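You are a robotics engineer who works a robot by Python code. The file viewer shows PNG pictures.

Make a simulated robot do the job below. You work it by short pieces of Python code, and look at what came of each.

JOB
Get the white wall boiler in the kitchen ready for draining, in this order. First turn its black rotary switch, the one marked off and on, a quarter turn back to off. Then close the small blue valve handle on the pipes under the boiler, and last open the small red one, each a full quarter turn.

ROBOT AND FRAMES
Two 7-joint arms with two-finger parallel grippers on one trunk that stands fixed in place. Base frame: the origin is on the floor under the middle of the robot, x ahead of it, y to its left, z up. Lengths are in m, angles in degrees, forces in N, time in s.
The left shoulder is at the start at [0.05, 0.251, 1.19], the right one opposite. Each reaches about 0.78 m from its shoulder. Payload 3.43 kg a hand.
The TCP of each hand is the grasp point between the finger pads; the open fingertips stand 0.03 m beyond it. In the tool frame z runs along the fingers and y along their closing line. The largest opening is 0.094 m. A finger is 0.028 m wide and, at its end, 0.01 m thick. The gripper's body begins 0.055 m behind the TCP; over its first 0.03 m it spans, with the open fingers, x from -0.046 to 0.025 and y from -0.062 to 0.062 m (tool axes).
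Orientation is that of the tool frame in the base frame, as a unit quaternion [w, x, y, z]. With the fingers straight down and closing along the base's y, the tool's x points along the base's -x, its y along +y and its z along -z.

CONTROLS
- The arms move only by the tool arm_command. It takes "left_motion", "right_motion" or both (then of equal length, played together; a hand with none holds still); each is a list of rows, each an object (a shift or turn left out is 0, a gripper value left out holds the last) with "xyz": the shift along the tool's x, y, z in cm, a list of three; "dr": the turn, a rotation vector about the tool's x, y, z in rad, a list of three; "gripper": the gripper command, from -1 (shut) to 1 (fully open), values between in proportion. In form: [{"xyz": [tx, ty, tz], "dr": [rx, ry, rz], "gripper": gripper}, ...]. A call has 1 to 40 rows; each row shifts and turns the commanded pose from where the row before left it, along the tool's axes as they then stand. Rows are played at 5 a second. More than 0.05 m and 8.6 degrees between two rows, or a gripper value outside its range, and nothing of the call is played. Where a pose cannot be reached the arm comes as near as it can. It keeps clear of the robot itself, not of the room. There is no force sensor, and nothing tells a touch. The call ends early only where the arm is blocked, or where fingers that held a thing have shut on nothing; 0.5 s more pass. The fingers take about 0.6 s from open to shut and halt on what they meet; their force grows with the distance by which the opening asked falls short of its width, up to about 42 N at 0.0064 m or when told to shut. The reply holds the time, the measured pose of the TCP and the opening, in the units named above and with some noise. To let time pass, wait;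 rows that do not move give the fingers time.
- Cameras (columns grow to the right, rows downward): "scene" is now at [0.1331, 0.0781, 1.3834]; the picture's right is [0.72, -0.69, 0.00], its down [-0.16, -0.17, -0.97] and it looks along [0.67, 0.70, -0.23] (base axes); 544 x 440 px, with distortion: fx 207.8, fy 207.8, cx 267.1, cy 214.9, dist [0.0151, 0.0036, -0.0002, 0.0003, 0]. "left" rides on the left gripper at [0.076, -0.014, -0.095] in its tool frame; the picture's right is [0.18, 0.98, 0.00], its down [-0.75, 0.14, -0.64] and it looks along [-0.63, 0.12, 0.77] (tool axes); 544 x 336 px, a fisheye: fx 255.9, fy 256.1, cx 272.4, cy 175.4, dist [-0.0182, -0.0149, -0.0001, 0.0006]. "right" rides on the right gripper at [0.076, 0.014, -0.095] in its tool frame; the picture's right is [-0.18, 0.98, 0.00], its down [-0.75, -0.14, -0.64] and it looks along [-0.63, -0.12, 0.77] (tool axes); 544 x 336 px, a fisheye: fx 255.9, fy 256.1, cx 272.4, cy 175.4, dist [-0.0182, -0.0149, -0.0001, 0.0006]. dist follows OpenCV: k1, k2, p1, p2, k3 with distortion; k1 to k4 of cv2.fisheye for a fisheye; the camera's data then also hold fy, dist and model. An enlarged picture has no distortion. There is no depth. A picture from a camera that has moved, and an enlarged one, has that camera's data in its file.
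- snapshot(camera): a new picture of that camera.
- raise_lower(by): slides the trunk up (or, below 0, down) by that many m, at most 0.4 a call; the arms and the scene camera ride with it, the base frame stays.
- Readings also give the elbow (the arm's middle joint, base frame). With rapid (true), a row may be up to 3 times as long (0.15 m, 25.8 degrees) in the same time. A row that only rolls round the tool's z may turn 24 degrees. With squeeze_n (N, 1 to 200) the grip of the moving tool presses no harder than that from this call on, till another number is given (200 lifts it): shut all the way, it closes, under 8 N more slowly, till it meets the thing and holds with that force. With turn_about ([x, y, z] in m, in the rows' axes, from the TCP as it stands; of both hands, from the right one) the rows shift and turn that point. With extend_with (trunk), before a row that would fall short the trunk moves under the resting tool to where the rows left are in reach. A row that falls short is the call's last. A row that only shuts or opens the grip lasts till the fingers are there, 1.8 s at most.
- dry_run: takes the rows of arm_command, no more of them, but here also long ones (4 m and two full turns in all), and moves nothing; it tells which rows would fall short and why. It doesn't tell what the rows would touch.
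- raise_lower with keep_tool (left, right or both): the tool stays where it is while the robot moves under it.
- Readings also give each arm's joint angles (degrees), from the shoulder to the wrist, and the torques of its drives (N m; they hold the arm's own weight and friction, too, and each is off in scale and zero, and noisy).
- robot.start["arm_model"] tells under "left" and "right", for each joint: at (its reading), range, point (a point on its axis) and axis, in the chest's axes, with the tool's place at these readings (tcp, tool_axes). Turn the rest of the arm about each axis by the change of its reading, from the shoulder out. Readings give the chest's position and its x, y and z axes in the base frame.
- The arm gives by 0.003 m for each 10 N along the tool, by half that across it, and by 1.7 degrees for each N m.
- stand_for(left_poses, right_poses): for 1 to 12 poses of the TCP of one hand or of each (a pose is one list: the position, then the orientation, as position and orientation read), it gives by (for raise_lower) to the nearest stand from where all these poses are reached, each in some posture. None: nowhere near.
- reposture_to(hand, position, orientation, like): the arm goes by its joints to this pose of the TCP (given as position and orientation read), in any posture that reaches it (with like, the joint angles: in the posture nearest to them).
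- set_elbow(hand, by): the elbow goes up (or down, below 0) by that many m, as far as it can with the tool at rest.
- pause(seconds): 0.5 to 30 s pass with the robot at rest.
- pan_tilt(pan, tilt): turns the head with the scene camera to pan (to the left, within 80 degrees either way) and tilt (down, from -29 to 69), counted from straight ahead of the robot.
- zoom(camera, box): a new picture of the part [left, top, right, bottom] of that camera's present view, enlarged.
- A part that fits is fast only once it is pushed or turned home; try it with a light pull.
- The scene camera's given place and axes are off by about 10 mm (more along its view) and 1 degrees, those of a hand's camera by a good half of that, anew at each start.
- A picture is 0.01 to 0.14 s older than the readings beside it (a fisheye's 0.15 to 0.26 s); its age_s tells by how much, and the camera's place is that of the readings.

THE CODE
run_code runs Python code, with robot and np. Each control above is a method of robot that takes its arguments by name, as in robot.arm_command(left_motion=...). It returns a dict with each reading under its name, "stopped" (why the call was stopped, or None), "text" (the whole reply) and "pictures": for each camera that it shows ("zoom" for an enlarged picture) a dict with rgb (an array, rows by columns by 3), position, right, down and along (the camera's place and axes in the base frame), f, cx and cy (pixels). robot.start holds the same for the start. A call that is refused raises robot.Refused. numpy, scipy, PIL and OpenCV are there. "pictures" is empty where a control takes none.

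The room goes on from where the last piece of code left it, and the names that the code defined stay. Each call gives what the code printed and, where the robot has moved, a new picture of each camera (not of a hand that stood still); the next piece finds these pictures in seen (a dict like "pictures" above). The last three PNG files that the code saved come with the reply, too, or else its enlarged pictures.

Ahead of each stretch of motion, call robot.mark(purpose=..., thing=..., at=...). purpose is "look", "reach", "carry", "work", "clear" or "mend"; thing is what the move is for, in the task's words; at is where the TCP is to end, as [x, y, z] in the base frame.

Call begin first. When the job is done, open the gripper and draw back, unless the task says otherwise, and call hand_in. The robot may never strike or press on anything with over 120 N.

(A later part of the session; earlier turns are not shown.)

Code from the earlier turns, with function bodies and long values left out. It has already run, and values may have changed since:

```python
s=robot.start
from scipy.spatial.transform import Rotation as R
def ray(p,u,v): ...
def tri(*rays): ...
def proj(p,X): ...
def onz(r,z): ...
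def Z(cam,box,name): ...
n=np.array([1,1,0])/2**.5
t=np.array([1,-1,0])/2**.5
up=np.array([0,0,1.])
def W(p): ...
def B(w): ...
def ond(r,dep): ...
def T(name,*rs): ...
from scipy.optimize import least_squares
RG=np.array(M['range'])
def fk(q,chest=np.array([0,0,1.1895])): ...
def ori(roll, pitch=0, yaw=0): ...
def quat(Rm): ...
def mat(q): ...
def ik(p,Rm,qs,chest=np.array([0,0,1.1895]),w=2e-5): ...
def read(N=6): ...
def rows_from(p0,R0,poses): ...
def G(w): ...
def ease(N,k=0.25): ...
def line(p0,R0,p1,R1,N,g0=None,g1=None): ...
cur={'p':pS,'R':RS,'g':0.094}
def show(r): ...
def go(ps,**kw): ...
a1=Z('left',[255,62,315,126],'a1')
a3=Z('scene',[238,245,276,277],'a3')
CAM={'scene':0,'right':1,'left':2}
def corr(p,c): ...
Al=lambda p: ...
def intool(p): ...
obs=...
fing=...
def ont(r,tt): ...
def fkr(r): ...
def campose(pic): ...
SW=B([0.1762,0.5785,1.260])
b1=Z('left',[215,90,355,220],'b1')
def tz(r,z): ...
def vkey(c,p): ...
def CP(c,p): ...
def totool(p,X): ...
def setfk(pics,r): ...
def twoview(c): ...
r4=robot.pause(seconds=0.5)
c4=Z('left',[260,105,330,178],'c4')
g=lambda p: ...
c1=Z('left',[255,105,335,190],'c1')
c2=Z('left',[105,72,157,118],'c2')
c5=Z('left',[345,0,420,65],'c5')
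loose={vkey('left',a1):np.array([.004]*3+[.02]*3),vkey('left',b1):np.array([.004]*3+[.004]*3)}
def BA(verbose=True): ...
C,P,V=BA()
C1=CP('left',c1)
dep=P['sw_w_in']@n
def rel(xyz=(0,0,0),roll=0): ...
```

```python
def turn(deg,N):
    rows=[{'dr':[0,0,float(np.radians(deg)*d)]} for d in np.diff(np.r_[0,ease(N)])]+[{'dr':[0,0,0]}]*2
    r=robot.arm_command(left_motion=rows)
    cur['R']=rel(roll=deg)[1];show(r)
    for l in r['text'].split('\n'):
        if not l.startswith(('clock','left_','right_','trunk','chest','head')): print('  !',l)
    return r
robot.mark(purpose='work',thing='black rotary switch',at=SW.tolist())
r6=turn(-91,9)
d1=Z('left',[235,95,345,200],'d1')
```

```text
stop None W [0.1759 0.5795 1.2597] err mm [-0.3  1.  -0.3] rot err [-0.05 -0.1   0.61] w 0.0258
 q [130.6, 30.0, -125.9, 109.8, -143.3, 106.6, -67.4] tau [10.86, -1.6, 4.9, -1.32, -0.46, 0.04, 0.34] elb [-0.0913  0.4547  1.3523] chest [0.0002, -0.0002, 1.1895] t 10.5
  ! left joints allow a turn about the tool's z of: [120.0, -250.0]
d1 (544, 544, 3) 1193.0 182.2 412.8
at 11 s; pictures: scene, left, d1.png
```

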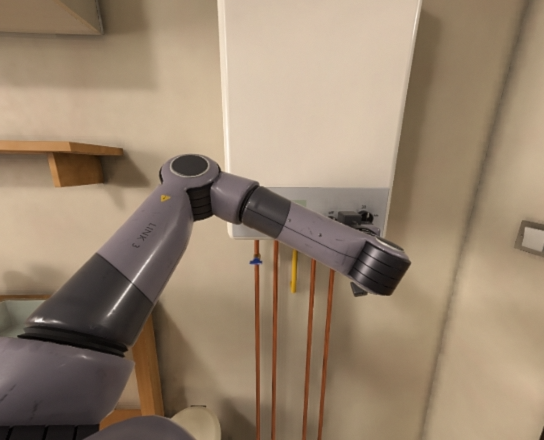

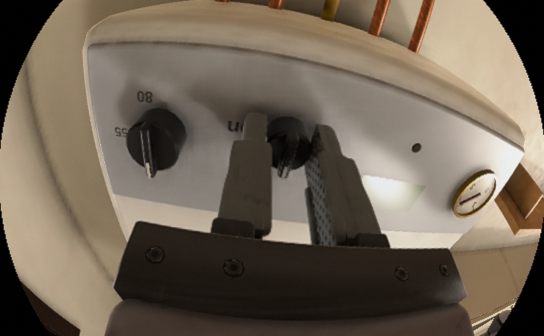

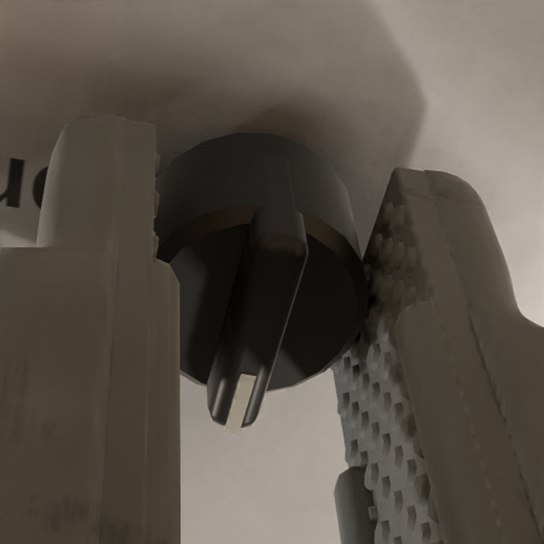

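```python
D1=corr(d1,C[2])
a,b=ond(ray(D1,282,251),0.5912),ond(ray(D1,231,433),0.5912);print(W(a),W(b),np.degrees(np.arctan2(*W(b-a)[[0,2]])))
A3=corr(a3,C[0])
print('blue',[W(ond(ray(A3,*uv),0.7795)) for uv in [(166,259),(341,262)]])
def best(p,Rm,q,ch):
    mid=RG.mean(1);half=(RG[:,1]-RG[:,0])/2
    def f(x):
        a,b,_=fk(x,ch)
        return np.r_[a-p,0.2*R.from_matrix(b@Rm.T).as_rotvec(),2e-3*((x-mid)/half)**6]
    r=least_squares(f,np.clip(q,RG[:,0]+.1,RG[:,1]-.1),bounds=(RG[:,0],RG[:,1]),xtol=1e-12,ftol=1e-12,gtol=1e-14)
    return r.x,np.linalg.norm(r.fun[:6])
for drop in (0.15,0.197,0.25):
    q=np.array(r6['left_joint angles']);ch=np.array([0,0,1.1895-drop]);print(drop)
    for nm,w,roll in [('back',[0.176,0.535,1.26-drop],180),('mid',[0.08,0.60,1.063],135),('bp',[-0.016,0.70,1.063],90),('blue',[-0.016,0.763,1.063],90),('blue',[-0.016,0.763,1.063],0),('rp',[0.258,0.71,1.062],0),('red',[0.258,0.765,1.062],0),('red',[0.258,0.765,1.062],90)]:
        q,e=best(B(w),ori(roll),q,ch);print(' ',nm,roll,q.round(0),round(e,4),W(fk(q,ch)[2][3]))
```

```text
[0.1754 0.5912 1.2481] [0.1751 0.5912 1.273 ] -0.6944437879092037
blue [array([-0.0396,  0.7795,  1.063 ]), array([0.0033, 0.7795, 1.0628])]
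0.15
  back 180 [ 142.   19. -135.  114. -128.  104.  -56.] 0.0 [-0.0664  0.4047  1.2551]
  mid 135 [ 134.   48. -137.  127. -154.  107.  -19.] 0.0001 [-0.1771  0.4755  1.1767]
  bp 90 [ 147.   71. -147.  120. -164.   85.    8.] 0.0151 [-0.2886  0.4604  1.1191]
  blue 90 [ 143.   68. -147.  105. -164.   73.   10.] 0.0145 [-0.2722  0.4669  1.1267]
  blue 0 [ 143.   68. -147.  105. -164.   73.  100.] 0.0145 [-0.2722  0.4669  1.1267]
  rp 0 [ 114.   19. -129.   69. -149.   82.  109.] 0.0 [-0.0131  0.4615  1.1421]
  red 0 [ 109.   18. -129.   54. -150.   71.  105.] 0.0 [-0.0016  0.4632  1.1207]
  red 90 [ 109.   18. -130.   54. -150.   71.   15.] 0.0 [-0.0016  0.4632  1.1207]
0.197
  back 180 [ 142.   19. -135.  114. -128.  104.  -56.] 0.0 [-0.0664  0.4047  1.2081]
  mid 135 [ 139.   49. -132.  125. -150.  105.  -27.] 0.0 [-0.1922  0.4671  1.1405]
  bp 90 [ 153.   73. -147.  119. -164.   83.    3.] 0.001 [-0.2985  0.4536  1.0741]
  blue 90 [ 148.   68. -147.  105. -164.   71.    5.] 0.0013 [-0.2805  0.4605  1.0852]
  blue 0 [ 148.   68. -147.  105. -164.   71.   95.] 0.0013 [-0.2805  0.4605  1.0852]
  rp 0 [ 117.   20. -127.   67. -147.   80.  103.] 0.0 [-0.0187  0.4559  1.1137]
  red 0 [ 113.   18. -127.   52. -147.   69.   99.] 0.0 [-0.0042  0.4581  1.0918]
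  red 90 [ 113.   18. -127.   52. -147.   69.    9.] 0.0 [-0.0043  0.4581  1.0918]
0.25
  back 180 [ 142.   19. -135.  114. -128.  104.  -56.] 0.0 [-0.0664  0.4047  1.1551]
  mid 135 [ 144.   50. -127.  121. -146.  103.  -36.] 0.0 [-0.2024  0.4583  1.0981]
  bp 90 [ 135.   76. -116.  116. -161.   84.  -12.] 0.0001 [-0.2934  0.4634  0.998 ]
  blue 90 [ 133.   72. -119.  102. -162.   73.  -11.] 0.0001 [-0.2793  0.4694  1.006 ]
  blue 0 [ 133.   72. -119.  102. -162.   73.   79.] 0.0001 [-0.2793  0.4694  1.006 ]
  rp 0 [ 121.   19. -125.   63. -144.   79.   96.] 0.0 [-0.0209  0.4474  1.0785]
  red 0 [ 116.   16. -125.   47. -144.   67.   91.] 0.0 [-0.0017  0.4493  1.0554]
  red 90 [ 116.   16. -125.   47. -144.   67.    1.] 0.0 [-0.0018  0.4493  1.0554]
at 11 s; pictures: none, as the robot has not moved
```

```python
for drop in (0.27,0.29,0.31,0.34):
    q=np.array(r6['left_joint angles']);ch=np.array([0,0,1.1895-drop]);print(drop)
    for nm,w,roll in [('back',[0.176,0.54,1.063],180),('mid',[0.08,0.62,1.063],135),('bp',[-0.018,0.71,1.063],90),('blue',[-0.018,0.763,1.063],90),('blue',[-0.018,0.763,1.063],0),('rp',[0.258,0.71,1.062],0),('red',[0.258,0.765,1.062],0)]:
        q,e=best(B(w),ori(roll),q,ch);print(' ',nm,roll,q.round(0),round(e,4),W(fk(q,ch)[2][3]))
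print(robot.stand_for(left_poses=[list(B(w))+quat(ori(r)) for w,r in [([0.258,0.767,1.062+0.29],0),([0.258,0.767,1.062+0.29],90)]])['text'])
rp=s['pictures']['right']
print('door jamb',onz(ray(rp,310,103),0),onz(ray(rp,150,25),0),'bin',onz(ray(s['pictures']['left'],375,62),0.3))
```

```text
0.27
  back 180 [ 146.   23. -129.  108. -128.  103.  -70.] 0.0 [-0.0957  0.4011  1.1463]
  mid 135 [ 143.   51. -124.  116. -148.  100.  -41.] 0.0 [-0.2069  0.461   1.0721]
  bp 90 [ 136.   74. -114.  112. -159.   82.  -15.] 0.0 [-0.29    0.4639  0.9842]
  blue 90 [ 135.   72. -117.  100. -160.   73.  -14.] 0.0 [-0.2776  0.4689  0.9915]
  blue 0 [ 135.   72. -117.  100. -160.   73.   76.] 0.0 [-0.2775  0.4689  0.9915]
  rp 0 [ 122.   18. -124.   61. -143.   78.   93.] 0.0 [-0.0203  0.4435  1.0644]
  red 0 [ 117.   15. -124.   44. -143.   66.   88.] 0.0 [0.0012 0.4449 1.0405]
0.29
  back 180 [ 147.   23. -127.  106. -127.  102.  -73.] 0.0 [-0.1008  0.3992  1.1288]
  mid 135 [ 144.   51. -122.  114. -146.   99.  -44.] 0.0 [-0.2072  0.4581  1.0565]
  bp 90 [ 138.   73. -113.  110. -157.   82.  -17.] 0.0 [-0.2861  0.4641  0.9718]
  blue 90 [ 136.   70. -116.   98. -158.   72.  -17.] 0.0 [-0.2737  0.4687  0.9788]
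  blue 0 [ 136.   70. -116.   98. -158.   72.   73.] 0.0 [-0.2737  0.4687  0.9788]
  rp 0 [ 123.   17. -123.   59. -142.   77.   90.] 0.0 [-0.0188  0.4392  1.0498]
  red 0 [ 117.   14. -123.   40. -142.   65.   84.] 0.0 [0.0057 0.4397 1.0248]
0.31
  back 180 [ 148.   24. -126.  104. -127.  102.  -77.] 0.0 [-0.1047  0.3973  1.111 ]
  mid 135 [ 145.   50. -120.  112. -145.   98.  -47.] 0.0 [-0.2067  0.4553  1.041 ]
  bp 90 [ 139.   71. -112.  107. -155.   82.  -20.] 0.0 [-0.2817  0.4641  0.9598]
  blue 90 [ 138.   69. -115.   96. -155.   72.  -19.] 0.0 [-0.2692  0.4684  0.9666]
  blue 0 [ 138.   69. -115.   96. -155.   72.   71.] 0.0 [-0.2692  0.4684  0.9666]
  rp 0 [ 124.   16. -122.   56. -141.   76.   87.] 0.0 [-0.0163  0.4344  1.0347]
  red 0 [ 118.   12. -122.   36. -140.   64.   80.] 0.0 [0.0123 0.4334 1.008 ]
0.34
  back 180 [ 149.   24. -123.  100. -127.  101.  -83.] 0.0 [-0.1085  0.3944  1.0839]
  mid 135 [ 146.   49. -117.  108. -143.   97.  -52.] 0.0 [-0.2044  0.4511  1.018 ]
  bp 90 [ 141.   69. -110.  103. -152.   82.  -23.] 0.0 [-0.2742  0.4638  0.9424]
  blue 90 [ 139.   66. -113.   92. -152.   72.  -23.] 0.0 [-0.2614  0.4677  0.949 ]
  blue 0 [ 139.   66. -113.   92. -152.   72.   67.] 0.0 [-0.2614  0.4677  0.949 ]
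  rp 0 [ 126.   14. -121.   50. -139.   74.   82.] 0.0 [-0.0102  0.4262  1.011 ]
  red 0 [ 118.    8. -120.   25. -137.   60.   73.] 0.0 [0.029  0.4201 0.9791]
by: None
door jamb [ 0.8961 -0.1878  0.    ] [ 0.1667 -1.0202  0.    ] bin [0.2872 0.7131 0.3   ]
at 11 s; pictures: scene
```

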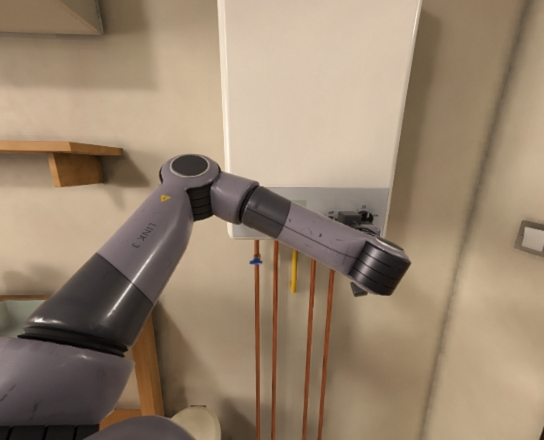

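```python
back=B([0.1762,0.538,1.260])
robot.mark(purpose='clear',thing='black rotary switch',at=back.tolist())
r7=go([(cur['p'],cur['R'],G(0.04))]+line(cur['p'],cur['R'],back,cur['R'],3))
BL=B([-0.018,0.763,1.0625])
if r7['left_gripper_width']>0.035 and np.array(r7['left_position'])@n<0.545:
    robot.mark(purpose='reach',thing='small blue valve handle',at=BL.tolist())
    r8=robot.raise_lower(by=-0.197);cur['p']=cur['p']-0.197*up;show(r8)
    r9=robot.raise_lower(by=-0.065,keep_tool='left');show(r9);print(r9['text'])
```

```text
stop None W [0.173  0.5392 1.2582] err mm [-3.2  1.2 -1.8] rot err [-0.01  0.4   0.03] w 0.0396
 q [134.3, 25.1, -126.7, 114.4, -135.6, 110.6, -61.3] tau [11.66, -0.35, 4.7, -2.89, -0.88, 0.42, -0.06] elb [-0.0744  0.4357  1.3753] chest [0.0001, -0.0003, 1.1895] t 12.2
  ! left joints allow a turn about the tool's z of: [120.0, -240.0]
stop None W [0.1735 0.5389 1.0611] err mm [-2.7  0.9 -1.9] rot err [0.07 0.37 0.1 ] w 0.0396
 q [134.2, 25.1, -126.7, 114.2, -135.6, 110.6, -61.3] tau [11.01, -1.02, 4.12, -2.56, -1.0, 0.47, 0.04] elb [-0.0774  0.4383  1.1785] chest [0.0003, -0.0004, 0.9927] t 15.2
stop None W [0.1737 0.5385 1.0614] err mm [-2.5  0.5 -1.6] rot err [0.07 0.37 0.1 ] w 0.0396
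 q [140.9, 26.0, -123.2, 109.6, -132.3, 107.5, -71.1] tau [10.42, -0.5, 4.14, -3.08, -1.11, 0.31, 0.02] elb [-0.0964  0.4215  1.1347] chest [0.0008, 0.0002, 0.9271] t 16.8
clock: 16.8
left_position: [0.5036, 0.258, 1.0614]
left_orientation: [0.653, -0.276, 0.653, 0.264]
left_gripper_width: 0.0396
left_joint angles: [140.9, 26.0, -123.2, 109.6, -132.3, 107.5, -71.1]
left_joint torques: [10.42, -0.5, 4.14, -3.08, -1.11, 0.31, 0.02]
left_elbow: [0.2299, 0.3662, 1.1347]
right_position: [0.2987, -0.3141, 1.1086]
right_orientation: [0.0, 0.0, 1.0, 0.001]
right_gripper_width: 0.0939
right_joint angles: [-2.5, 139.2, 41.0, 87.5, 144.8, -115.4, 31.2]
right_joint torques: [4.76, 4.63, 3.32, -3.26, -0.01, 0.06, 0.04]
right_elbow: [0.0752, -0.438, 1.1596]
trunk travel left (down, up): [-0.143, 0.288]
chest position: [0.0008, 0.0002, 0.9271]
chest axes: [[1.0, 0.0, 0.0], [0.0, 1.0, 0.0], [0.0, 0.0, 1.0]]
head pan, tilt: [46.3, 13.2]
at 17 s; pictures: scene, right, left
```

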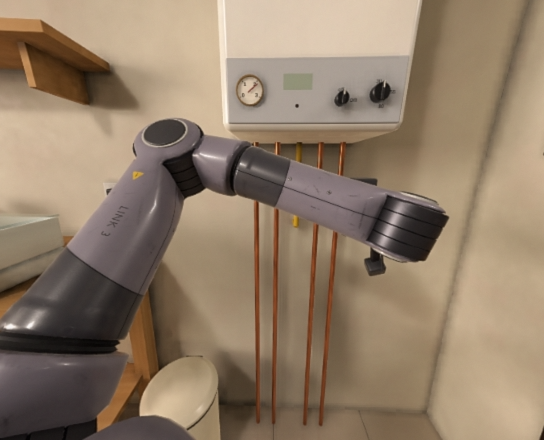

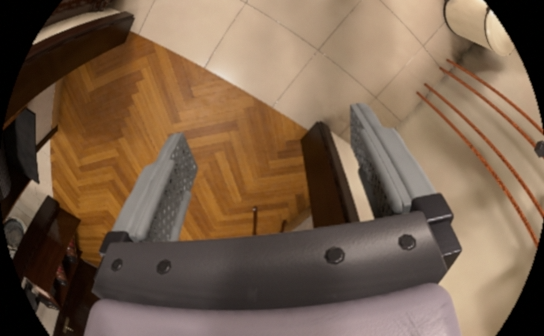

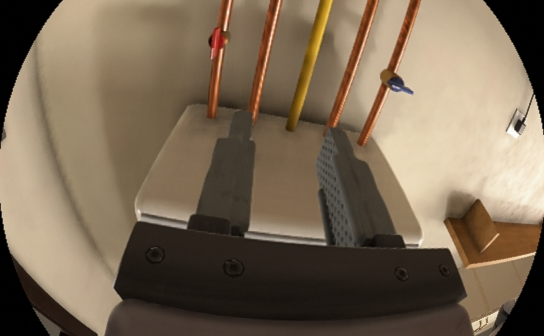

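```python
sc2=seen['scene']
e1=Z('scene',[320,68,405,118],'e1')
e2=Z('left',[376,62,418,104],'e2')
e3=Z('left',[197,20,239,62],'e3')
```

```text
e1 (442, 544, 3) 1346.4 -339.1 1002.2
e2 (544, 544, 3) 2029.4 -897.0 1141.2
e3 (544, 544, 3) 2029.4 775.4 1501.0
at 17 s; pictures: e1.png, e2.png, e3.png
```

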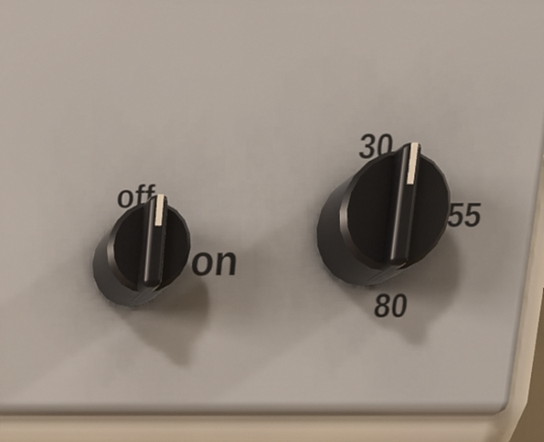

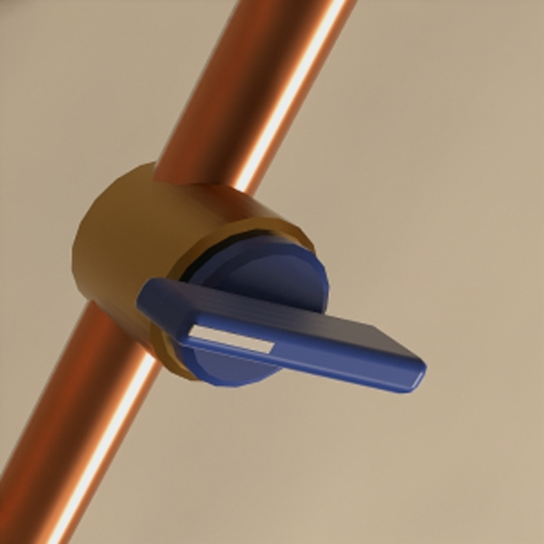

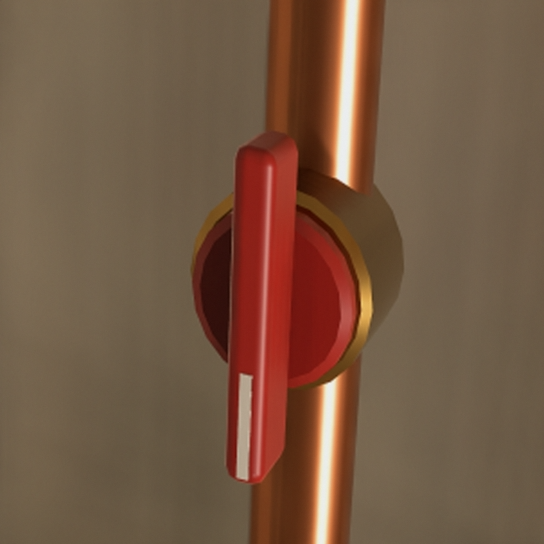

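```python
setfk([e2,e3],r9)
obs['b_w_in']=[('scene',a3,279.5,260.5),('left',e2,272.5,348.5)]
obs['b_w_out']=[('scene',a3,338,261.5),('left',e2,191,330)]
obs['r_w_top'].append(('left',e3,242,479));obs['r_w_bot'].append(('left',e3,246.5,374.5))
obs['off_o'].append(('scene',e1,125.5,199));obs['on_n'].append(('scene',e1,226,264));obs['t_w_top'].append(('scene',e1,415.5,143));obs['t_w_bot'].append(('scene',e1,410.5,184))
loose[vkey('left',e2)]=np.array([.0015]*3+[.003]*3);loose[vkey('scene',e1)]=np.array([.0015]*3+[.002]*3)
C,P,V=BA()
print(W(fkr(r9)[0]))
E3=CP('left',e3);E2=CP('left',e2)
dr_=P['r_w_top']@n;db=P['b_w_in']@n
print('red ends',W(ond(ray(E3,256,148),dr_)),W(ond(ray(E3,242,482),dr_)),'edges',W(ond(ray(E3,231,310),dr_)),W(ond(ray(E3,270,310),dr_)))
print('blue ends',W(ond(ray(E2,185,329),db)),W(ond(ray(E2,421,380),db)))
```

```text
cost 24.849678749942342 104 max 1.7833457386182772
[[-0.0042 -0.0028 -0.0186 -0.0062 -0.0016 -0.0031]
 [-0.0013 -0.      0.001   0.0035  0.0016  0.0004]
 [-0.0083 -0.0023  0.0042 -0.006   0.0016 -0.0009]] [-0.0003  0.0006  0.    ] sd left [0.0005 0.0008 0.0013 0.0033 0.0028 0.0033]
left [0.1163 0.1881 1.4638] [ 0.0001 -0.      0.     -0.      0.0001 -0.    ]
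left [0.362  0.2183 1.2432] [-0.0002 -0.0006  0.0001  0.001  -0.0002  0.0018]
left [0.4126 0.2731 1.2451] [-0.     -0.0001  0.0002 -0.0001  0.0001  0.    ]
left [0.4128 0.2732 1.2446] [-0.0005  0.0048 -0.0038  0.0007 -0.001  -0.0015]
left [0.4483 0.1794 0.986 ] [ 0.0001  0.0001  0.0001 -0.0002  0.0002 -0.0001]
right [ 0.2211 -0.2992  1.466 ] [-0. -0.  0.  0.  0.  0.]
scene [0.1331 0.0781 1.1214] [-0.0002 -0.0002 -0.0003  0.0002  0.0001 -0.0005]
scene [0.1331 0.0781 1.3834] [ 0.      0.      0.     -0.0001 -0.      0.0001]
scene [0.1331 0.0781 1.3839] [ 0.  0. -0. -0.  0. -0.]
sw_w_in [0.1794 0.5923 1.26  ] [0.0016 0.001  0.0008]
sw_w_out [0.1881 0.592  1.26  ] [0.0016 0.001  0.0008]
off_o [0.1722 0.6179 1.2792] [0.0016 0.001  0.0008]
on_n [0.2063 0.6173 1.2599] [0.0017 0.001  0.0008]
lamp [0.0859 0.6191 1.2502] [0.0019 0.0019 0.0008]
disp_br [0.1157 0.6182 1.2801] [0.0017 0.0013 0.0009]
disp_tr [0.1158 0.6181 1.31  ] [0.0016 0.0013 0.001 ]
30 [0.2501 0.6175 1.2939] [0.0018 0.001  0.0009]
t_w_top [0.2505 0.5921 1.2862] [0.0017 0.001  0.0009]
t_w_bot [0.2505 0.5919 1.2749] [0.0017 0.001  0.0009]
r_w_top [0.2599 0.783  1.081 ] [0.0023 0.0015 0.0014]
r_w_bot [0.2599 0.7827 1.0666] [0.0023 0.0015 0.0014]
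r_bot [0.2601 0.7831 1.0393] [0.0024 0.0016 0.0016]
pBR [0.3045 0.6194 1.2166] [0.002  0.0014 0.0011]
pTR [0.303  0.6194 1.3385] [0.0028 0.0016 0.0011]
yel [0.12   0.835  0.9238] [0.0049 0.004  0.0041]
p1 [0.256  0.8176 0.0374] [0.0125 0.0082 0.0258]
p2 [0.1866 0.8124 0.0483] [0.0115 0.0088 0.0254]
p3 [0.049  0.8216 0.0333] [0.0102 0.0106 0.0262]
p4 [-0.0163  0.8142  0.0423] [0.0094 0.0113 0.0261]
n_leg [0.2095 0.6177 1.2566] [0.0017 0.001  0.0008]
two [0.0857 0.6192 1.2871] [0.0023 0.0025 0.0013]
b_w_in [-0.0128  0.7849  1.0603] [0.0019 0.003  0.0018]
b_w_out [0.0018 0.7849 1.0602] [0.0019 0.0029 0.0017]
[0.1748 0.5397 1.0609]
red ends [0.2596 0.783  1.0383] [0.2599 0.783  1.0815] edges [0.2623 0.783  1.0587] [0.2568 0.783  1.0576]
blue ends [0.0029 0.7849 1.0603] [-0.0397  0.7849  1.0599]
at 17 s; pictures: none, as the robot has not moved
```

```python
def resync(r):
    p,Rm=fkr(r);cur['p']=0.6*p+0.4*np.array(r['left_position']);cur['R']=mat(r['left_orientation'])
def bez(ctrl,R0,R1,N,g0=None,g1=None,rot_end=0.85):
    ctrl=np.array(ctrl);u=np.linspace(0,1,400)
    from math import comb
    k=len(ctrl)-1;pts=sum(comb(k,i)*((1-u)**(k-i)*u**i)[:,None]*ctrl[i] for i in range(k+1))
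    L=np.r_[0,np.cumsum(np.linalg.norm(np.diff(pts,axis=0),axis=1))];L/=L[-1]
    rv=R.from_matrix(R0.T@R1).as_rotvec();out=[]
    for a in ease(N):
        p=np.array([np.interp(a,L,pts[:,i]) for i in range(3)]);b=min(1,a/rot_end)
        out.append((p,R0@R.from_rotvec(rv*b).as_matrix(),None if g1 is None else G(g0+(g1-g0)*b)))
    return out
resync(r9)
BL=B([-0.0185,0.763,1.060])
ps=bez([cur['p'],B([0.06,0.63,1.06]),B([-0.0185,0.66,1.06]),BL],cur['R'],ori(90),17,0.04,0.03)
ps+=[ps[-1]]*2
rows=rows_from(cur['p'],cur['R'],ps+line(BL,ori(90),BL,ori(0),8))
print(max(np.degrees(np.linalg.norm(x['dr'])) for x in rows[:19]))
print(robot.dry_run(left_motion=rows)['text'])
q=np.array(r9['left_joint angles']);ch=np.array(r9['chest position'])
for pp,RR,g_ in ps[:17:2]:
    q,e=best(pp,RR,q,ch);print(W(pp),q.round(0),round(e,4),W(fk(q,ch)[2][3]))
S2=corr(sc2,C[0]);S1=corr(s['pictures']['scene'],C[0])
print('table corner',W(ond(ray(S1,156,297),0.86)),'table edge',W(onz(ray(S1,78,390),0.87)), 'box',W(onz(ray(S2,64,245),0.87)))
```

```text
7.50646233418239
every row is in reach
[0.1697 0.5429 1.061 ] [ 146.   24. -130.  110. -128.  103.  -66.] 0.0 [-0.1     0.4062  1.1511]
[0.148  0.5596 1.0609] [ 146.   30. -129.  113. -133.  103.  -59.] 0.0 [-0.1254  0.423   1.139 ]
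[0.113  0.5856 1.0606] [ 145.   41. -128.  117. -140.  103.  -50.] 0.0 [-0.167   0.4457  1.1128]
[0.0774 0.6118 1.0603] [ 143.   51. -125.  119. -147.  101.  -42.] 0.0 [-0.2083  0.4614  1.0793]
[0.043  0.6394 1.0602] [ 141.   61. -122.  120. -153.   97.  -35.] 0.0 [-0.245   0.4681  1.0438]
[0.0122 0.671  1.0601] [ 139.   69. -119.  118. -158.   91.  -26.] 0.0 [-0.2724  0.4679  1.0126]
[-0.0095  0.7092  1.06  ] [ 136.   73. -117.  113. -160.   83.  -15.] 0.0 [-0.2856  0.4662  0.9943]
[-0.0177  0.746   1.06  ] [ 135.   73. -117.  105. -161.   76.  -13.] 0.0001 [-0.2841  0.4676  0.9922]
[-0.0185  0.763   1.06  ] [ 134.   72. -117.  101. -161.   73.  -13.] 0.0001 [-0.2799  0.4693  0.9946]
table corner [-0.4276  0.86    0.8719] table edge [-0.4188  0.5138  0.87  ] box [-0.6413  0.7613  0.87  ]
at 17 s; pictures: scene
```

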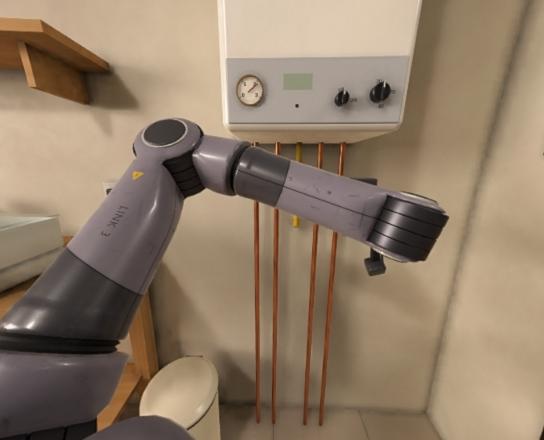

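```python
robot.mark(purpose='reach',thing='small blue valve handle',at=BL.tolist())
r10=go(ps)
f1=Z('left',[230,95,350,215],'f1')
```

```text
stop None W [-0.0188  0.7623  1.0602] err mm [-0.3 -0.7  0.2] rot err [ 0.03 -0.36 -0.07] w 0.0306
 q [135.2, 72.1, -119.3, 101.2, -161.1, 72.8, -11.8] tau [8.81, -7.32, 6.58, -0.97, -1.01, -0.24, 0.02] elb [-0.2787  0.4664  0.9981] chest [0.0008, 0.0002, 0.927] t 20.7
  ! left joints allow a turn about the tool's z of: [170.0, -190.0]
f1 (544, 544, 3) 1090.2 189.1 367.6
at 21 s; pictures: scene, left, f1.png
```

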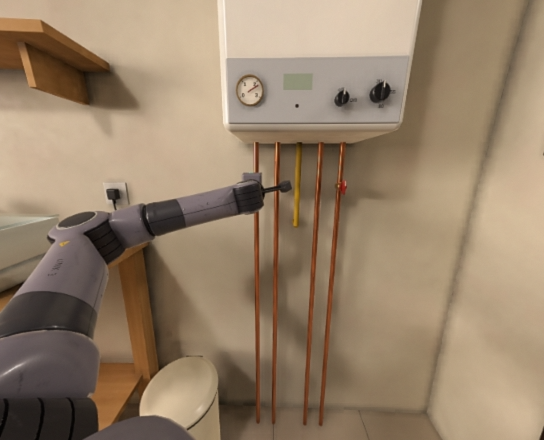

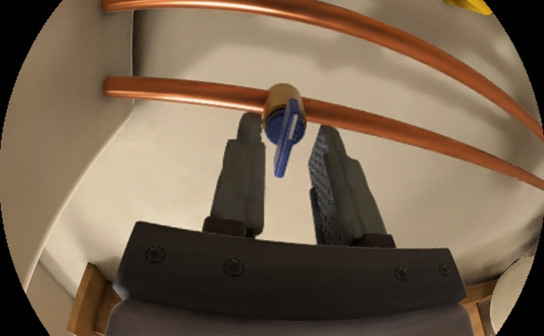

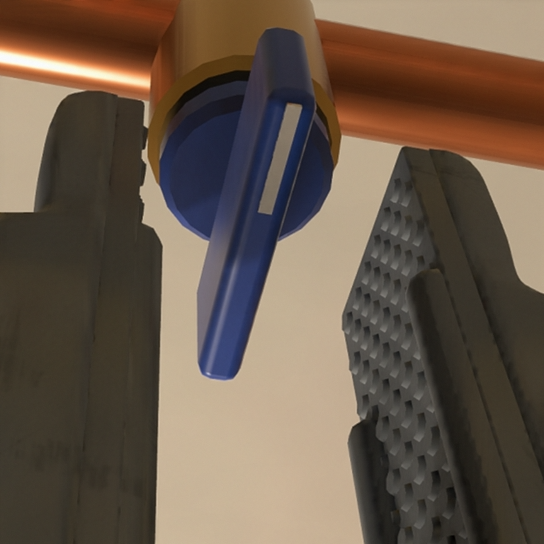

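```python
f2=Z('scene',[324,171,362,203],'f2')
setfk([f1],r10)
obs['b_w_in'].append(('left',f1,264.5,213));obs['b_w_out'].append(('left',f1,295,104.5))
C,P,V=BA(False)
for k in ('b_w_in','b_w_out','r_w_top','r_w_bot'): print(k,W(P[k]),totool(f1,P[k]))
F1=CP('left',f1);db=P['b_w_in']@n
e_=[ond(ray(F1,297,96),db+.001),ond(ray(F1,218,380),db+.001)]
for X in e_+[(e_[0]+e_[1])/2]: print(W(X),totool(f1,X))
print('root',totool(f1,ont(ray(F1,281,29),e_[0]@t)))
```

```text
f2 (442, 544, 3) 2870.7 -773.5 605.3
cost 25.05055897856775 108 max 1.797907072835453
[[-0.0041 -0.0028 -0.019  -0.0067 -0.002  -0.0034]
 [-0.0014  0.      0.0005  0.0037  0.001   0.0002]
 [-0.0083 -0.0022  0.004  -0.0054  0.0016 -0.0012]] [-0.0003  0.0007  0.    ] sd left [0.0005 0.0007 0.0011 0.0029 0.0027 0.003 ]
left [0.1163 0.1881 1.4638] [ 0.0001 -0.      0.     -0.0001  0.0001 -0.    ]
left [0.362  0.2183 1.2432] [-0.0002 -0.0005  0.0001  0.001  -0.0003  0.0017]
left [0.4126 0.2731 1.2451] [-0.0001 -0.0001  0.0002 -0.0001  0.      0.    ]
left [0.4128 0.2732 1.2446] [-0.0006  0.0048 -0.0038  0.0007 -0.001  -0.0016]
left [0.4483 0.1794 0.986 ] [ 0.0002 -0.     -0.0001  0.0001  0.0005 -0.0002]
left [0.5135 0.4317 1.0735] [-0.0001 -0.     -0.      0.     -0.     -0.    ]
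right [ 0.2211 -0.2992  1.466 ] [-0.  0.  0.  0.  0.  0.]
scene [0.1331 0.0781 1.1214] [-0.0002 -0.0002 -0.0003  0.0002  0.0001 -0.0005]
scene [0.1331 0.0781 1.3834] [-0.     -0.      0.     -0.     -0.0001  0.0001]
scene [0.1331 0.0781 1.3839] [ 0.      0.     -0.     -0.0001  0.     -0.    ]
b_w_in [-0.0129  0.7849  1.0596] [ 0.006  -0.      0.0219]
b_w_out [0.0017 0.7848 1.0596] [ 0.0206 -0.      0.0218]
r_w_top [0.2599 0.7833 1.0806] [ 0.2788 -0.0213  0.0187]
r_w_bot [0.26   0.7829 1.0662] [ 0.2788 -0.0068  0.0184]
[0.0022 0.7859 1.0594] [0.0211 0.0002 0.0228]
[-0.0409  0.7859  1.0595] [-0.0221  0.0001  0.0231]
[-0.0193  0.7859  1.0595] [-0.0005  0.0001  0.0229]
root [ 0.0212 -0.0005  0.0408]
at 21 s; pictures: f2.png
```

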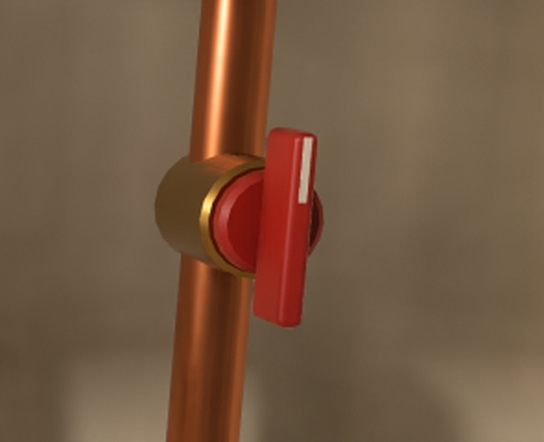

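```python
p1,R1=rel([-0.0003,0,0.007])
robot.mark(purpose='reach',thing='small blue valve handle',at=p1.tolist())
r11=go([(p1,R1,G(0.02)),(p1,R1,-1)],squeeze_n=25)
robot.mark(purpose='work',thing='small blue valve handle',at=p1.tolist())
def turn(deg,N,hold=2,prof=None):
    prof=np.diff(np.r_[0,ease(N)]) if prof is None else np.array(prof)/sum(prof)
    rows=[{'dr':[0,0,float(np.radians(deg)*d)]} for d in prof]+[{'dr':[0,0,0]}]*hold
    r=robot.arm_command(left_motion=rows)
    cur['R']=rel(roll=deg)[1];show(r)
    for l in r['text'].split('\n'):
        if not l.startswith(('clock','left_','right_','trunk','chest','head')): print('  !',l)
    return r
r12=turn(-10,2,hold=0)
g1=Z('left',[230,90,350,210],'g1')
```

```text
stop None W [-0.0204  0.7698  1.0591] err mm [-1.6 -0.2 -0.9] rot err [ 0.   -0.28  0.  ] w 0.0061
 q [134.7, 71.8, -119.2, 99.5, -161.1, 71.4, -11.9] tau [9.51, -7.3, 6.67, -1.02, -1.04, -0.31, 0.01] elb [-0.2781  0.47    0.9972] chest [0.0008, 0.0002, 0.927] t 22.2
  ! left joints allow a turn about the tool's z of: [170.0, -190.0]
stop None W [-0.0204  0.7698  1.0591] err mm [-1.6 -0.2 -0.9] rot err [ 0.08 -0.35 -0.08] w 0.0061
 q [133.0, 72.1, -117.0, 99.5, -161.3, 71.6, -2.5] tau [8.99, -6.51, 6.82, -0.18, -1.02, -0.18, 0.06] elb [-0.2782  0.468   0.9957] chest [0.0009, 0.0003, 0.927] t 23.2
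  ! left joints allow a turn about the tool's z of: [180.0, -180.0]
g1 (544, 544, 3) 1084.5 188.6 390.7
at 23 s; pictures: scene, left, g1.png
```

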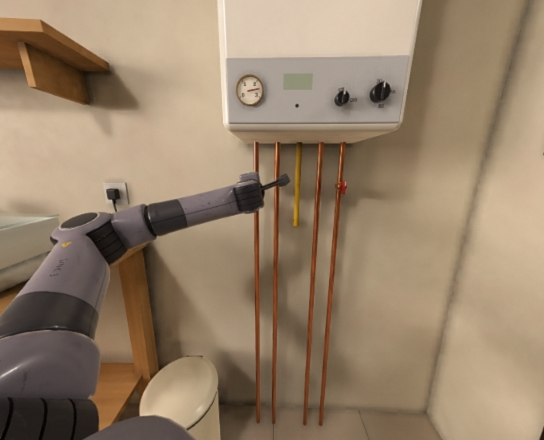

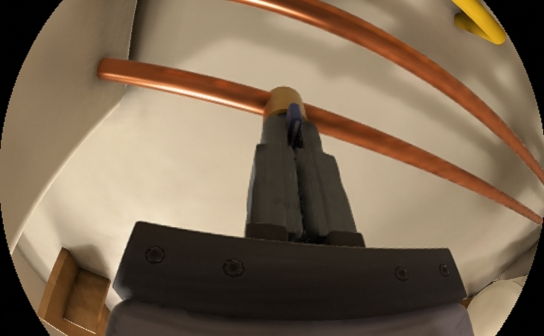

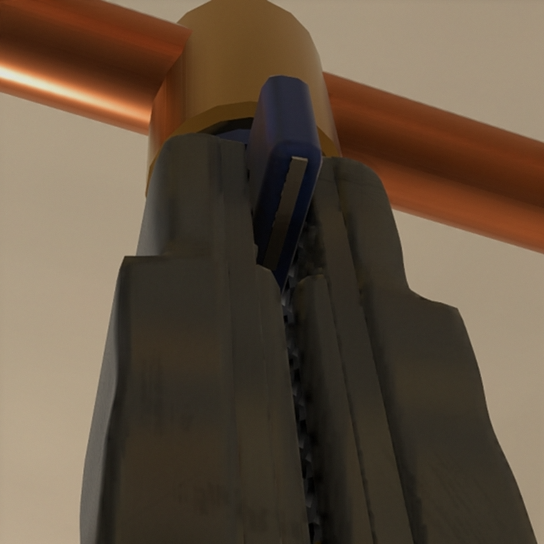

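```python
robot.mark(purpose='work',thing='small blue valve handle',at=p1.tolist())
r13=turn(-81,7,hold=1)
g2=Z('left',[230,90,350,210],'g2')
g3=Z('scene',[228,72,272,108],'g3')
```

```text
stop None W [-0.0204  0.7698  1.0591] err mm [-1.6 -0.2 -0.9] rot err [ 0.15 -0.24  0.84] w 0.0061
 q [122.1, 73.3, -103.5, 99.4, -162.7, 72.4, 73.7] tau [9.18, -4.96, 6.31, -0.07, -0.68, -0.64, 0.51] elb [-0.277   0.4752  0.9764] chest [0.0007, 0.0001, 0.9271] t 24.9
  ! left joints allow a turn about the tool's z of: [260.0, -100.0]
g2 (544, 544, 3) 1084.5 188.6 390.7
g3 (442, 544, 3) 2579.5 483.3 1760.7
at 25 s; pictures: scene, left, g2.png, g3.png
```

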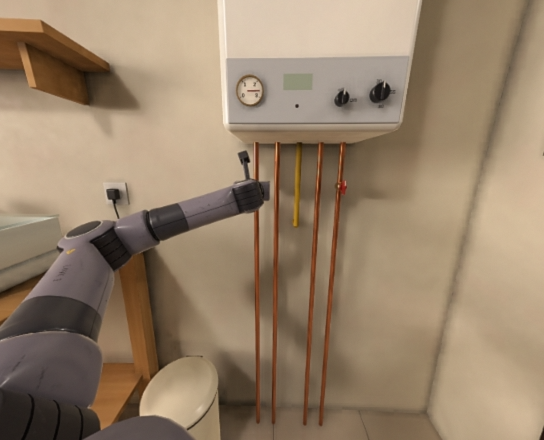

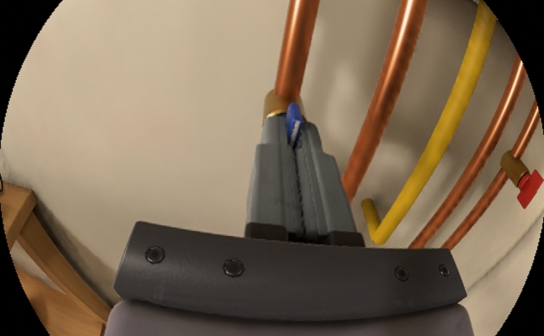

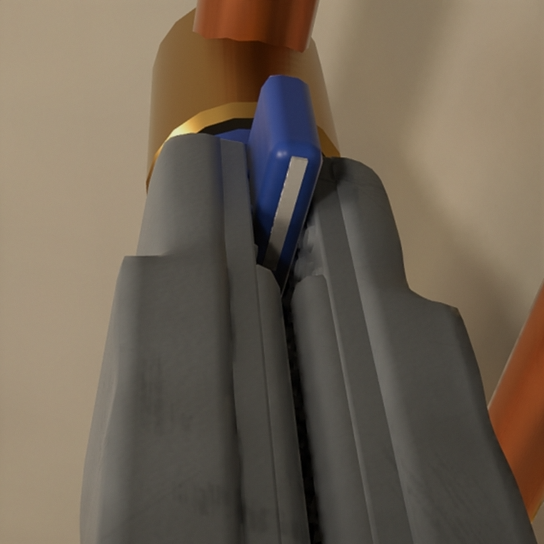

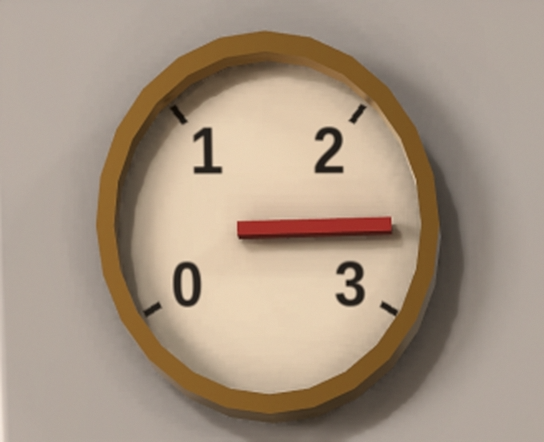

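```python
obs['r_w_top'].append(('scene',f2,308,137));obs['r_w_bot'].append(('scene',f2,303,203))
C,P,V=BA(False)
for k in ('b_w_in','b_w_out','r_w_top','r_w_bot'): print(k,W(P[k]))
rw=W(P['r_w_top'])
RD=B([rw[0]+0.0005,rw[1]-0.02,rw[2]-0.021+0.0004]);print(W(RD))
w0=W(cur['p'])
ps=[(cur['p'],cur['R'],G(0.03))]+bez([cur['p'],B([w0[0],0.73,1.06]),B([w0[0],0.705,1.06]),B([rw[0],0.705,1.06]),B([rw[0],0.725,1.06]),RD],cur['R'],ori(0),16)
ps+=[ps[-1]]*2
for p_ in ps: print(W(p_[0]))
RD2=RD+0.006*n
print(robot.dry_run(left_motion=rows_from(cur['p'],cur['R'],ps+[(RD2,ori(0),None)]+line(RD2,ori(0),RD2,ori(91),8)))['text'])
```

```text
cost 25.17975411097554 112 max 1.809373205396629
[[-0.0042 -0.0029 -0.0192 -0.0067 -0.0021 -0.0036]
 [-0.0016  0.0001  0.0003  0.0037  0.0008  0.0002]
 [-0.0083 -0.0022  0.004  -0.0053  0.0016 -0.0012]] [-0.0003  0.0007  0.    ] sd left [0.0005 0.0007 0.001  0.0028 0.0027 0.0029]
left [0.1163 0.1881 1.4638] [ 0.0001 -0.      0.     -0.0001  0.0001 -0.    ]
left [0.362  0.2183 1.2432] [-0.0002 -0.0005  0.0001  0.001  -0.0003  0.0016]
left [0.4126 0.2731 1.2451] [-0.0001 -0.0001  0.0002 -0.0001  0.      0.    ]
left [0.4128 0.2732 1.2446] [-0.0006  0.0049 -0.0038  0.0007 -0.001  -0.0016]
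left [0.4483 0.1794 0.986 ] [ 0.0002 -0.0001 -0.0001  0.0002  0.0004 -0.0002]
left [0.5135 0.4317 1.0735] [-0.0001 -0.     -0.      0.     -0.     -0.    ]
right [ 0.2211 -0.2992  1.466 ] [-0.  0.  0.  0.  0.  0.]
scene [0.1331 0.0781 1.1213] [-0.     -0.0001  0.      0.0001 -0.     -0.    ]
scene [0.1331 0.0781 1.1214] [-0.0002 -0.0001 -0.0003  0.0001  0.0002 -0.0004]
scene [0.1331 0.0781 1.3834] [ 0.      0.      0.     -0.0001 -0.      0.0001]
scene [0.1331 0.0781 1.3839] [ 0.  0. -0. -0.  0. -0.]
b_w_in [-0.013   0.7852  1.0596]
b_w_out [0.0016 0.7851 1.0595]
r_w_top [0.26   0.7834 1.0806]
r_w_bot [0.26   0.7831 1.0661]
[0.2605 0.7634 1.06  ]
[-0.0188  0.77    1.06  ]
[-0.0187  0.7631  1.06  ]
[-0.0159  0.7504  1.06  ]
[-0.0027  0.7367  1.06  ]
[0.0204 0.7273 1.06  ]
[0.0448 0.722  1.06  ]
[0.0695 0.7187 1.06  ]
[0.0944 0.7168 1.06  ]
[0.1194 0.7159 1.06  ]
[0.1443 0.716  1.06  ]
[0.1693 0.7172 1.06  ]
[0.1941 0.7195 1.06  ]
[0.2187 0.7238 1.06  ]
[0.2424 0.7317 1.06  ]
[0.2569 0.744  1.06  ]
[0.2603 0.7566 1.06  ]
[0.2605 0.7634 1.06  ]
[0.2605 0.7634 1.06  ]
[0.2605 0.7634 1.06  ]
every row is in reach
at 25 s; pictures: scene
```

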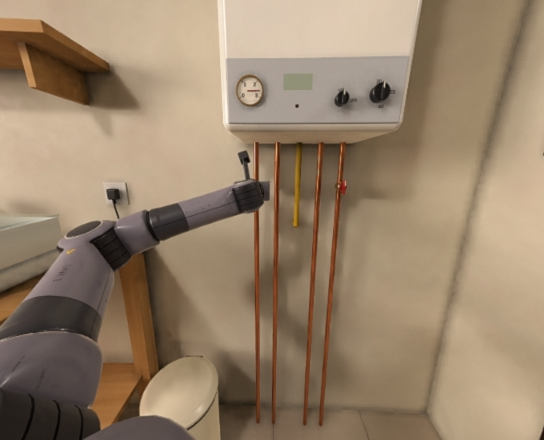

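```python
bk=B([w0[0],0.742,1.06])
robot.mark(purpose='clear',thing='small blue valve handle',at=bk.tolist())
r14=go([(cur['p'],cur['R'],G(0.03))]+line(cur['p'],cur['R'],bk,ori(0),2))
h0=Z('left',[240,55,340,165],'h0')
if r14['left_gripper_width']>0.025 and np.array(r14['left_position'])@n<0.746:
    robot.mark(purpose='reach',thing='small red valve handle',at=RD2.tolist())
    ps=bez([cur['p'],B([0.05,0.715,1.06]),B([rw[0],0.705,1.06]),B([rw[0],0.725,1.06]),RD],cur['R'],ori(0),15)
    r15=go(ps+[ps[-1]]*2)
    h1=Z('left',[230,90,350,210],'h1')
    h2=Z('scene',[238,171,276,203],'h2')
```

```text
stop None W [-0.019  0.742  1.061] err mm [-0.2  0.   1. ] rot err [-0.1   0.31 -0.3 ] w 0.0297
 q [125.4, 75.1, -105.6, 106.3, -162.7, 77.2, 74.5] tau [8.52, -5.34, 6.32, -0.93, -1.04, -0.38, -0.03] elb [-0.286   0.4682  0.9767] chest [0.0008, 0.0002, 0.9272] t 26.4
  ! left joints allow a turn about the tool's z of: [260.0, -100.0]
h0 (544, 544, 3) 1121.3 183.8 589.7
stop None W [0.26   0.7642 1.0608] err mm [-0.5  0.7  0.8] rot err [ 0.18  0.19 -0.17] w 0.0297
 q [112.9, 17.2, -114.9, 44.9, -151.1, 68.9, 86.4] tau [16.67, -1.36, 3.46, -2.37, -1.07, -0.2, 0.01] elb [0.0026 0.453  1.0311] chest [0.0008, 0.0002, 0.9269] t 30.0
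  ! left joints allow a turn about the tool's z of: [260.0, -90.0]
h1 (544, 544, 3) 1084.5 188.6 390.7
h2 (442, 544, 3) 2863.5 411.0 604.9
at 30 s; pictures: scene, left, h0.png, h1.png, h2.png
```

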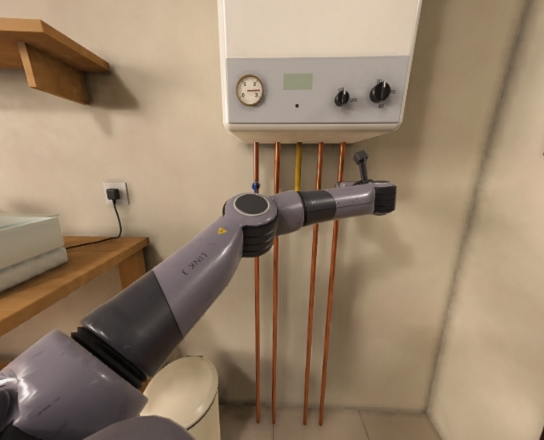

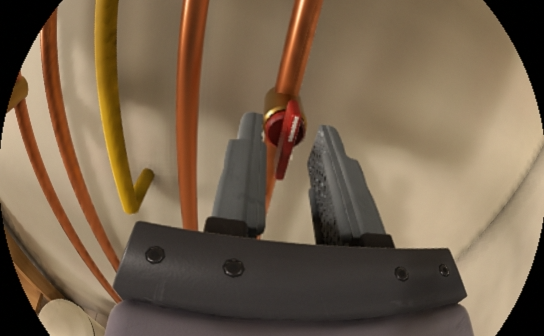

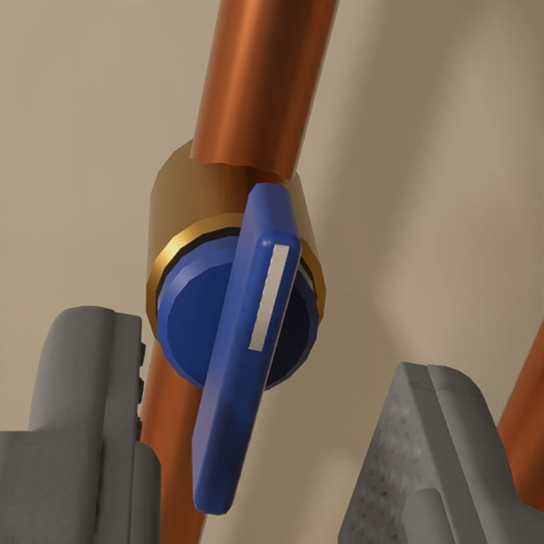

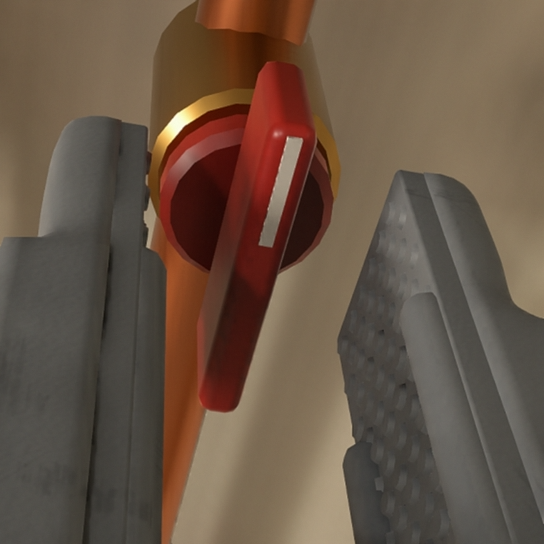

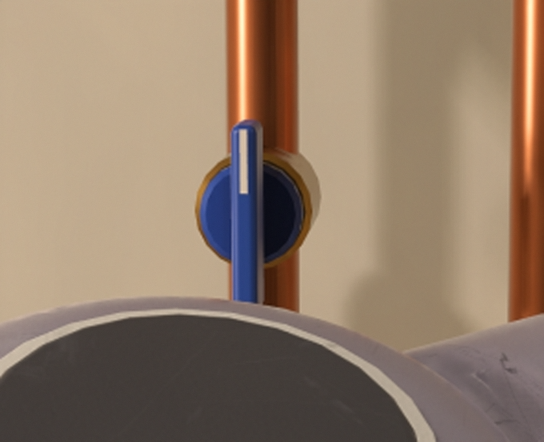

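```python
setfk([h1],r15)
obs['r_w_top'].append(('left',h1,295,137.5));obs['r_w_bot'].append(('left',h1,265.5,246))
C,P,V=BA(False)
for k in ('r_w_top','r_w_bot'): print(k,W(P[k]),totool(h1,P[k]))
H1=CP('left',h1);db=P['r_w_top']@n
e_=[ond(ray(H1,297,129),db+.001),ond(ray(H1,218,412),db+.001)]
for X in e_+[(e_[0]+e_[1])/2]: print(W(X),totool(h1,X))
```

```text
cost 26.164212172184286 116 max 1.8674975042387425
[[-0.0039 -0.0025 -0.0193 -0.0059 -0.0029 -0.0039]
 [-0.0015  0.      0.0004  0.0036  0.0011  0.0007]
 [-0.0085 -0.0022  0.004  -0.0052  0.0025 -0.0002]] [-0.0003  0.0007 -0.    ] sd left [0.0004 0.0007 0.001  0.0027 0.0024 0.0027]
left [0.1163 0.1881 1.4638] [ 0.0001  0.      0.     -0.0001  0.0001 -0.    ]
left [0.362  0.2183 1.2432] [-0.0002 -0.0006  0.0001  0.0014 -0.0003  0.0014]
left [0.4126 0.2731 1.2451] [ 0.     -0.0003  0.0003  0.      0.0001  0.0001]
left [0.4128 0.2732 1.2446] [-0.0005  0.0047 -0.0037  0.001  -0.0009 -0.0016]
left [0.4483 0.1794 0.986 ] [ 0.0001 -0.0003 -0.      0.0004  0.0002 -0.0003]
left [0.5135 0.4317 1.0735] [-0.0001  0.      0.     -0.     -0.     -0.    ]
left [0.647  0.2999 1.1357] [ 0.0002  0.0003 -0.0001 -0.0001  0.      0.    ]
right [ 0.2211 -0.2992  1.466 ] [-0.  0.  0.  0.  0.  0.]
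scene [0.1331 0.0781 1.1213] [-0.     -0.      0.      0.     -0.0001 -0.    ]
scene [0.1331 0.0781 1.1214] [-0.0002 -0.0001 -0.0002  0.0001  0.0001 -0.0003]
scene [0.1331 0.0781 1.3834] [ 0.     -0.      0.      0.     -0.      0.0001]
scene [0.1331 0.0781 1.3839] [ 0.      0.0001 -0.     -0.0001  0.     -0.    ]
r_w_top [0.26   0.7844 1.0806] [0.0205 0.     0.0198]
r_w_bot [0.2601 0.7843 1.0661] [0.006  0.     0.0197]
[0.2601 0.7854 1.0811] [0.021  0.0002 0.0208]
[0.2602 0.7854 1.0384] [-0.0217  0.      0.0207]
[0.2602 0.7854 1.0597] [-0.0003  0.0001  0.0207]
at 30 s; pictures: none, as the robot has not moved
```

```python
p1,R1=rel([-0.0002,0,0.0055])
robot.mark(purpose='reach',thing='small red valve handle',at=p1.tolist())
r16=go([(p1,R1,G(0.02)),(p1,R1,-1)],squeeze_n=25)
robot.mark(purpose='work',thing='small red valve handle',at=p1.tolist())
r17=turn(8,2,hold=0)
if abs(r17['left_joint torques'][6])<0.35 and r17['left_gripper_width']<0.0075 and r17['stopped'] is None:
    r18=turn(83,7,hold=1)
i1=Z('left',[230,90,350,210],'i1')
```

```text
stop None W [0.2601 0.7688 1.0608] err mm [-0.4 -0.1  1. ] rot err [ 0.08  0.15 -0.06] w 0.0058
 q [112.4, 16.7, -114.9, 43.0, -151.0, 67.5, 85.8] tau [16.97, 0.1, 3.13, -2.72, -0.91, 0.32, -0.04] elb [0.0034 0.4537 1.0328] chest [0.001, 0.0001, 0.9269] t 32.0
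  ! left joints allow a turn about the tool's z of: [260.0, -90.0]
stop None W [0.2603 0.7688 1.0608] err mm [-0.2 -0.1  1. ] rot err [-0.04  0.21 -0.09] w 0.0058
 q [112.8, 16.4, -116.2, 42.9, -150.0, 67.2, 78.4] tau [17.26, -0.91, 2.84, -2.5, -0.83, -0.01, -0.08] elb [0.0046 0.453  1.0294] chest [0.0008, 0.0002, 0.9269] t 32.8
  ! left joints allow a turn about the tool's z of: [260.0, -100.0]
stop None W [0.2603 0.7697 1.0601] err mm [-0.2  0.7  0.3] rot err [-0.03  0.15 -0.93] w 0.0058
 q [116.8, 13.9, -129.3, 42.8, -139.5, 64.3, 0.2] tau [16.94, 0.26, 2.32, -4.09, -1.35, 0.44, -0.41] elb [0.0074 0.4427 1.0488] chest [0.0009, 0.0002, 0.9269] t 34.7
  ! left joints allow a turn about the tool's z of: [170.0, -180.0]
i1 (544, 544, 3) 1084.5 188.6 390.7
at 35 s; pictures: scene, left, i1.png
```

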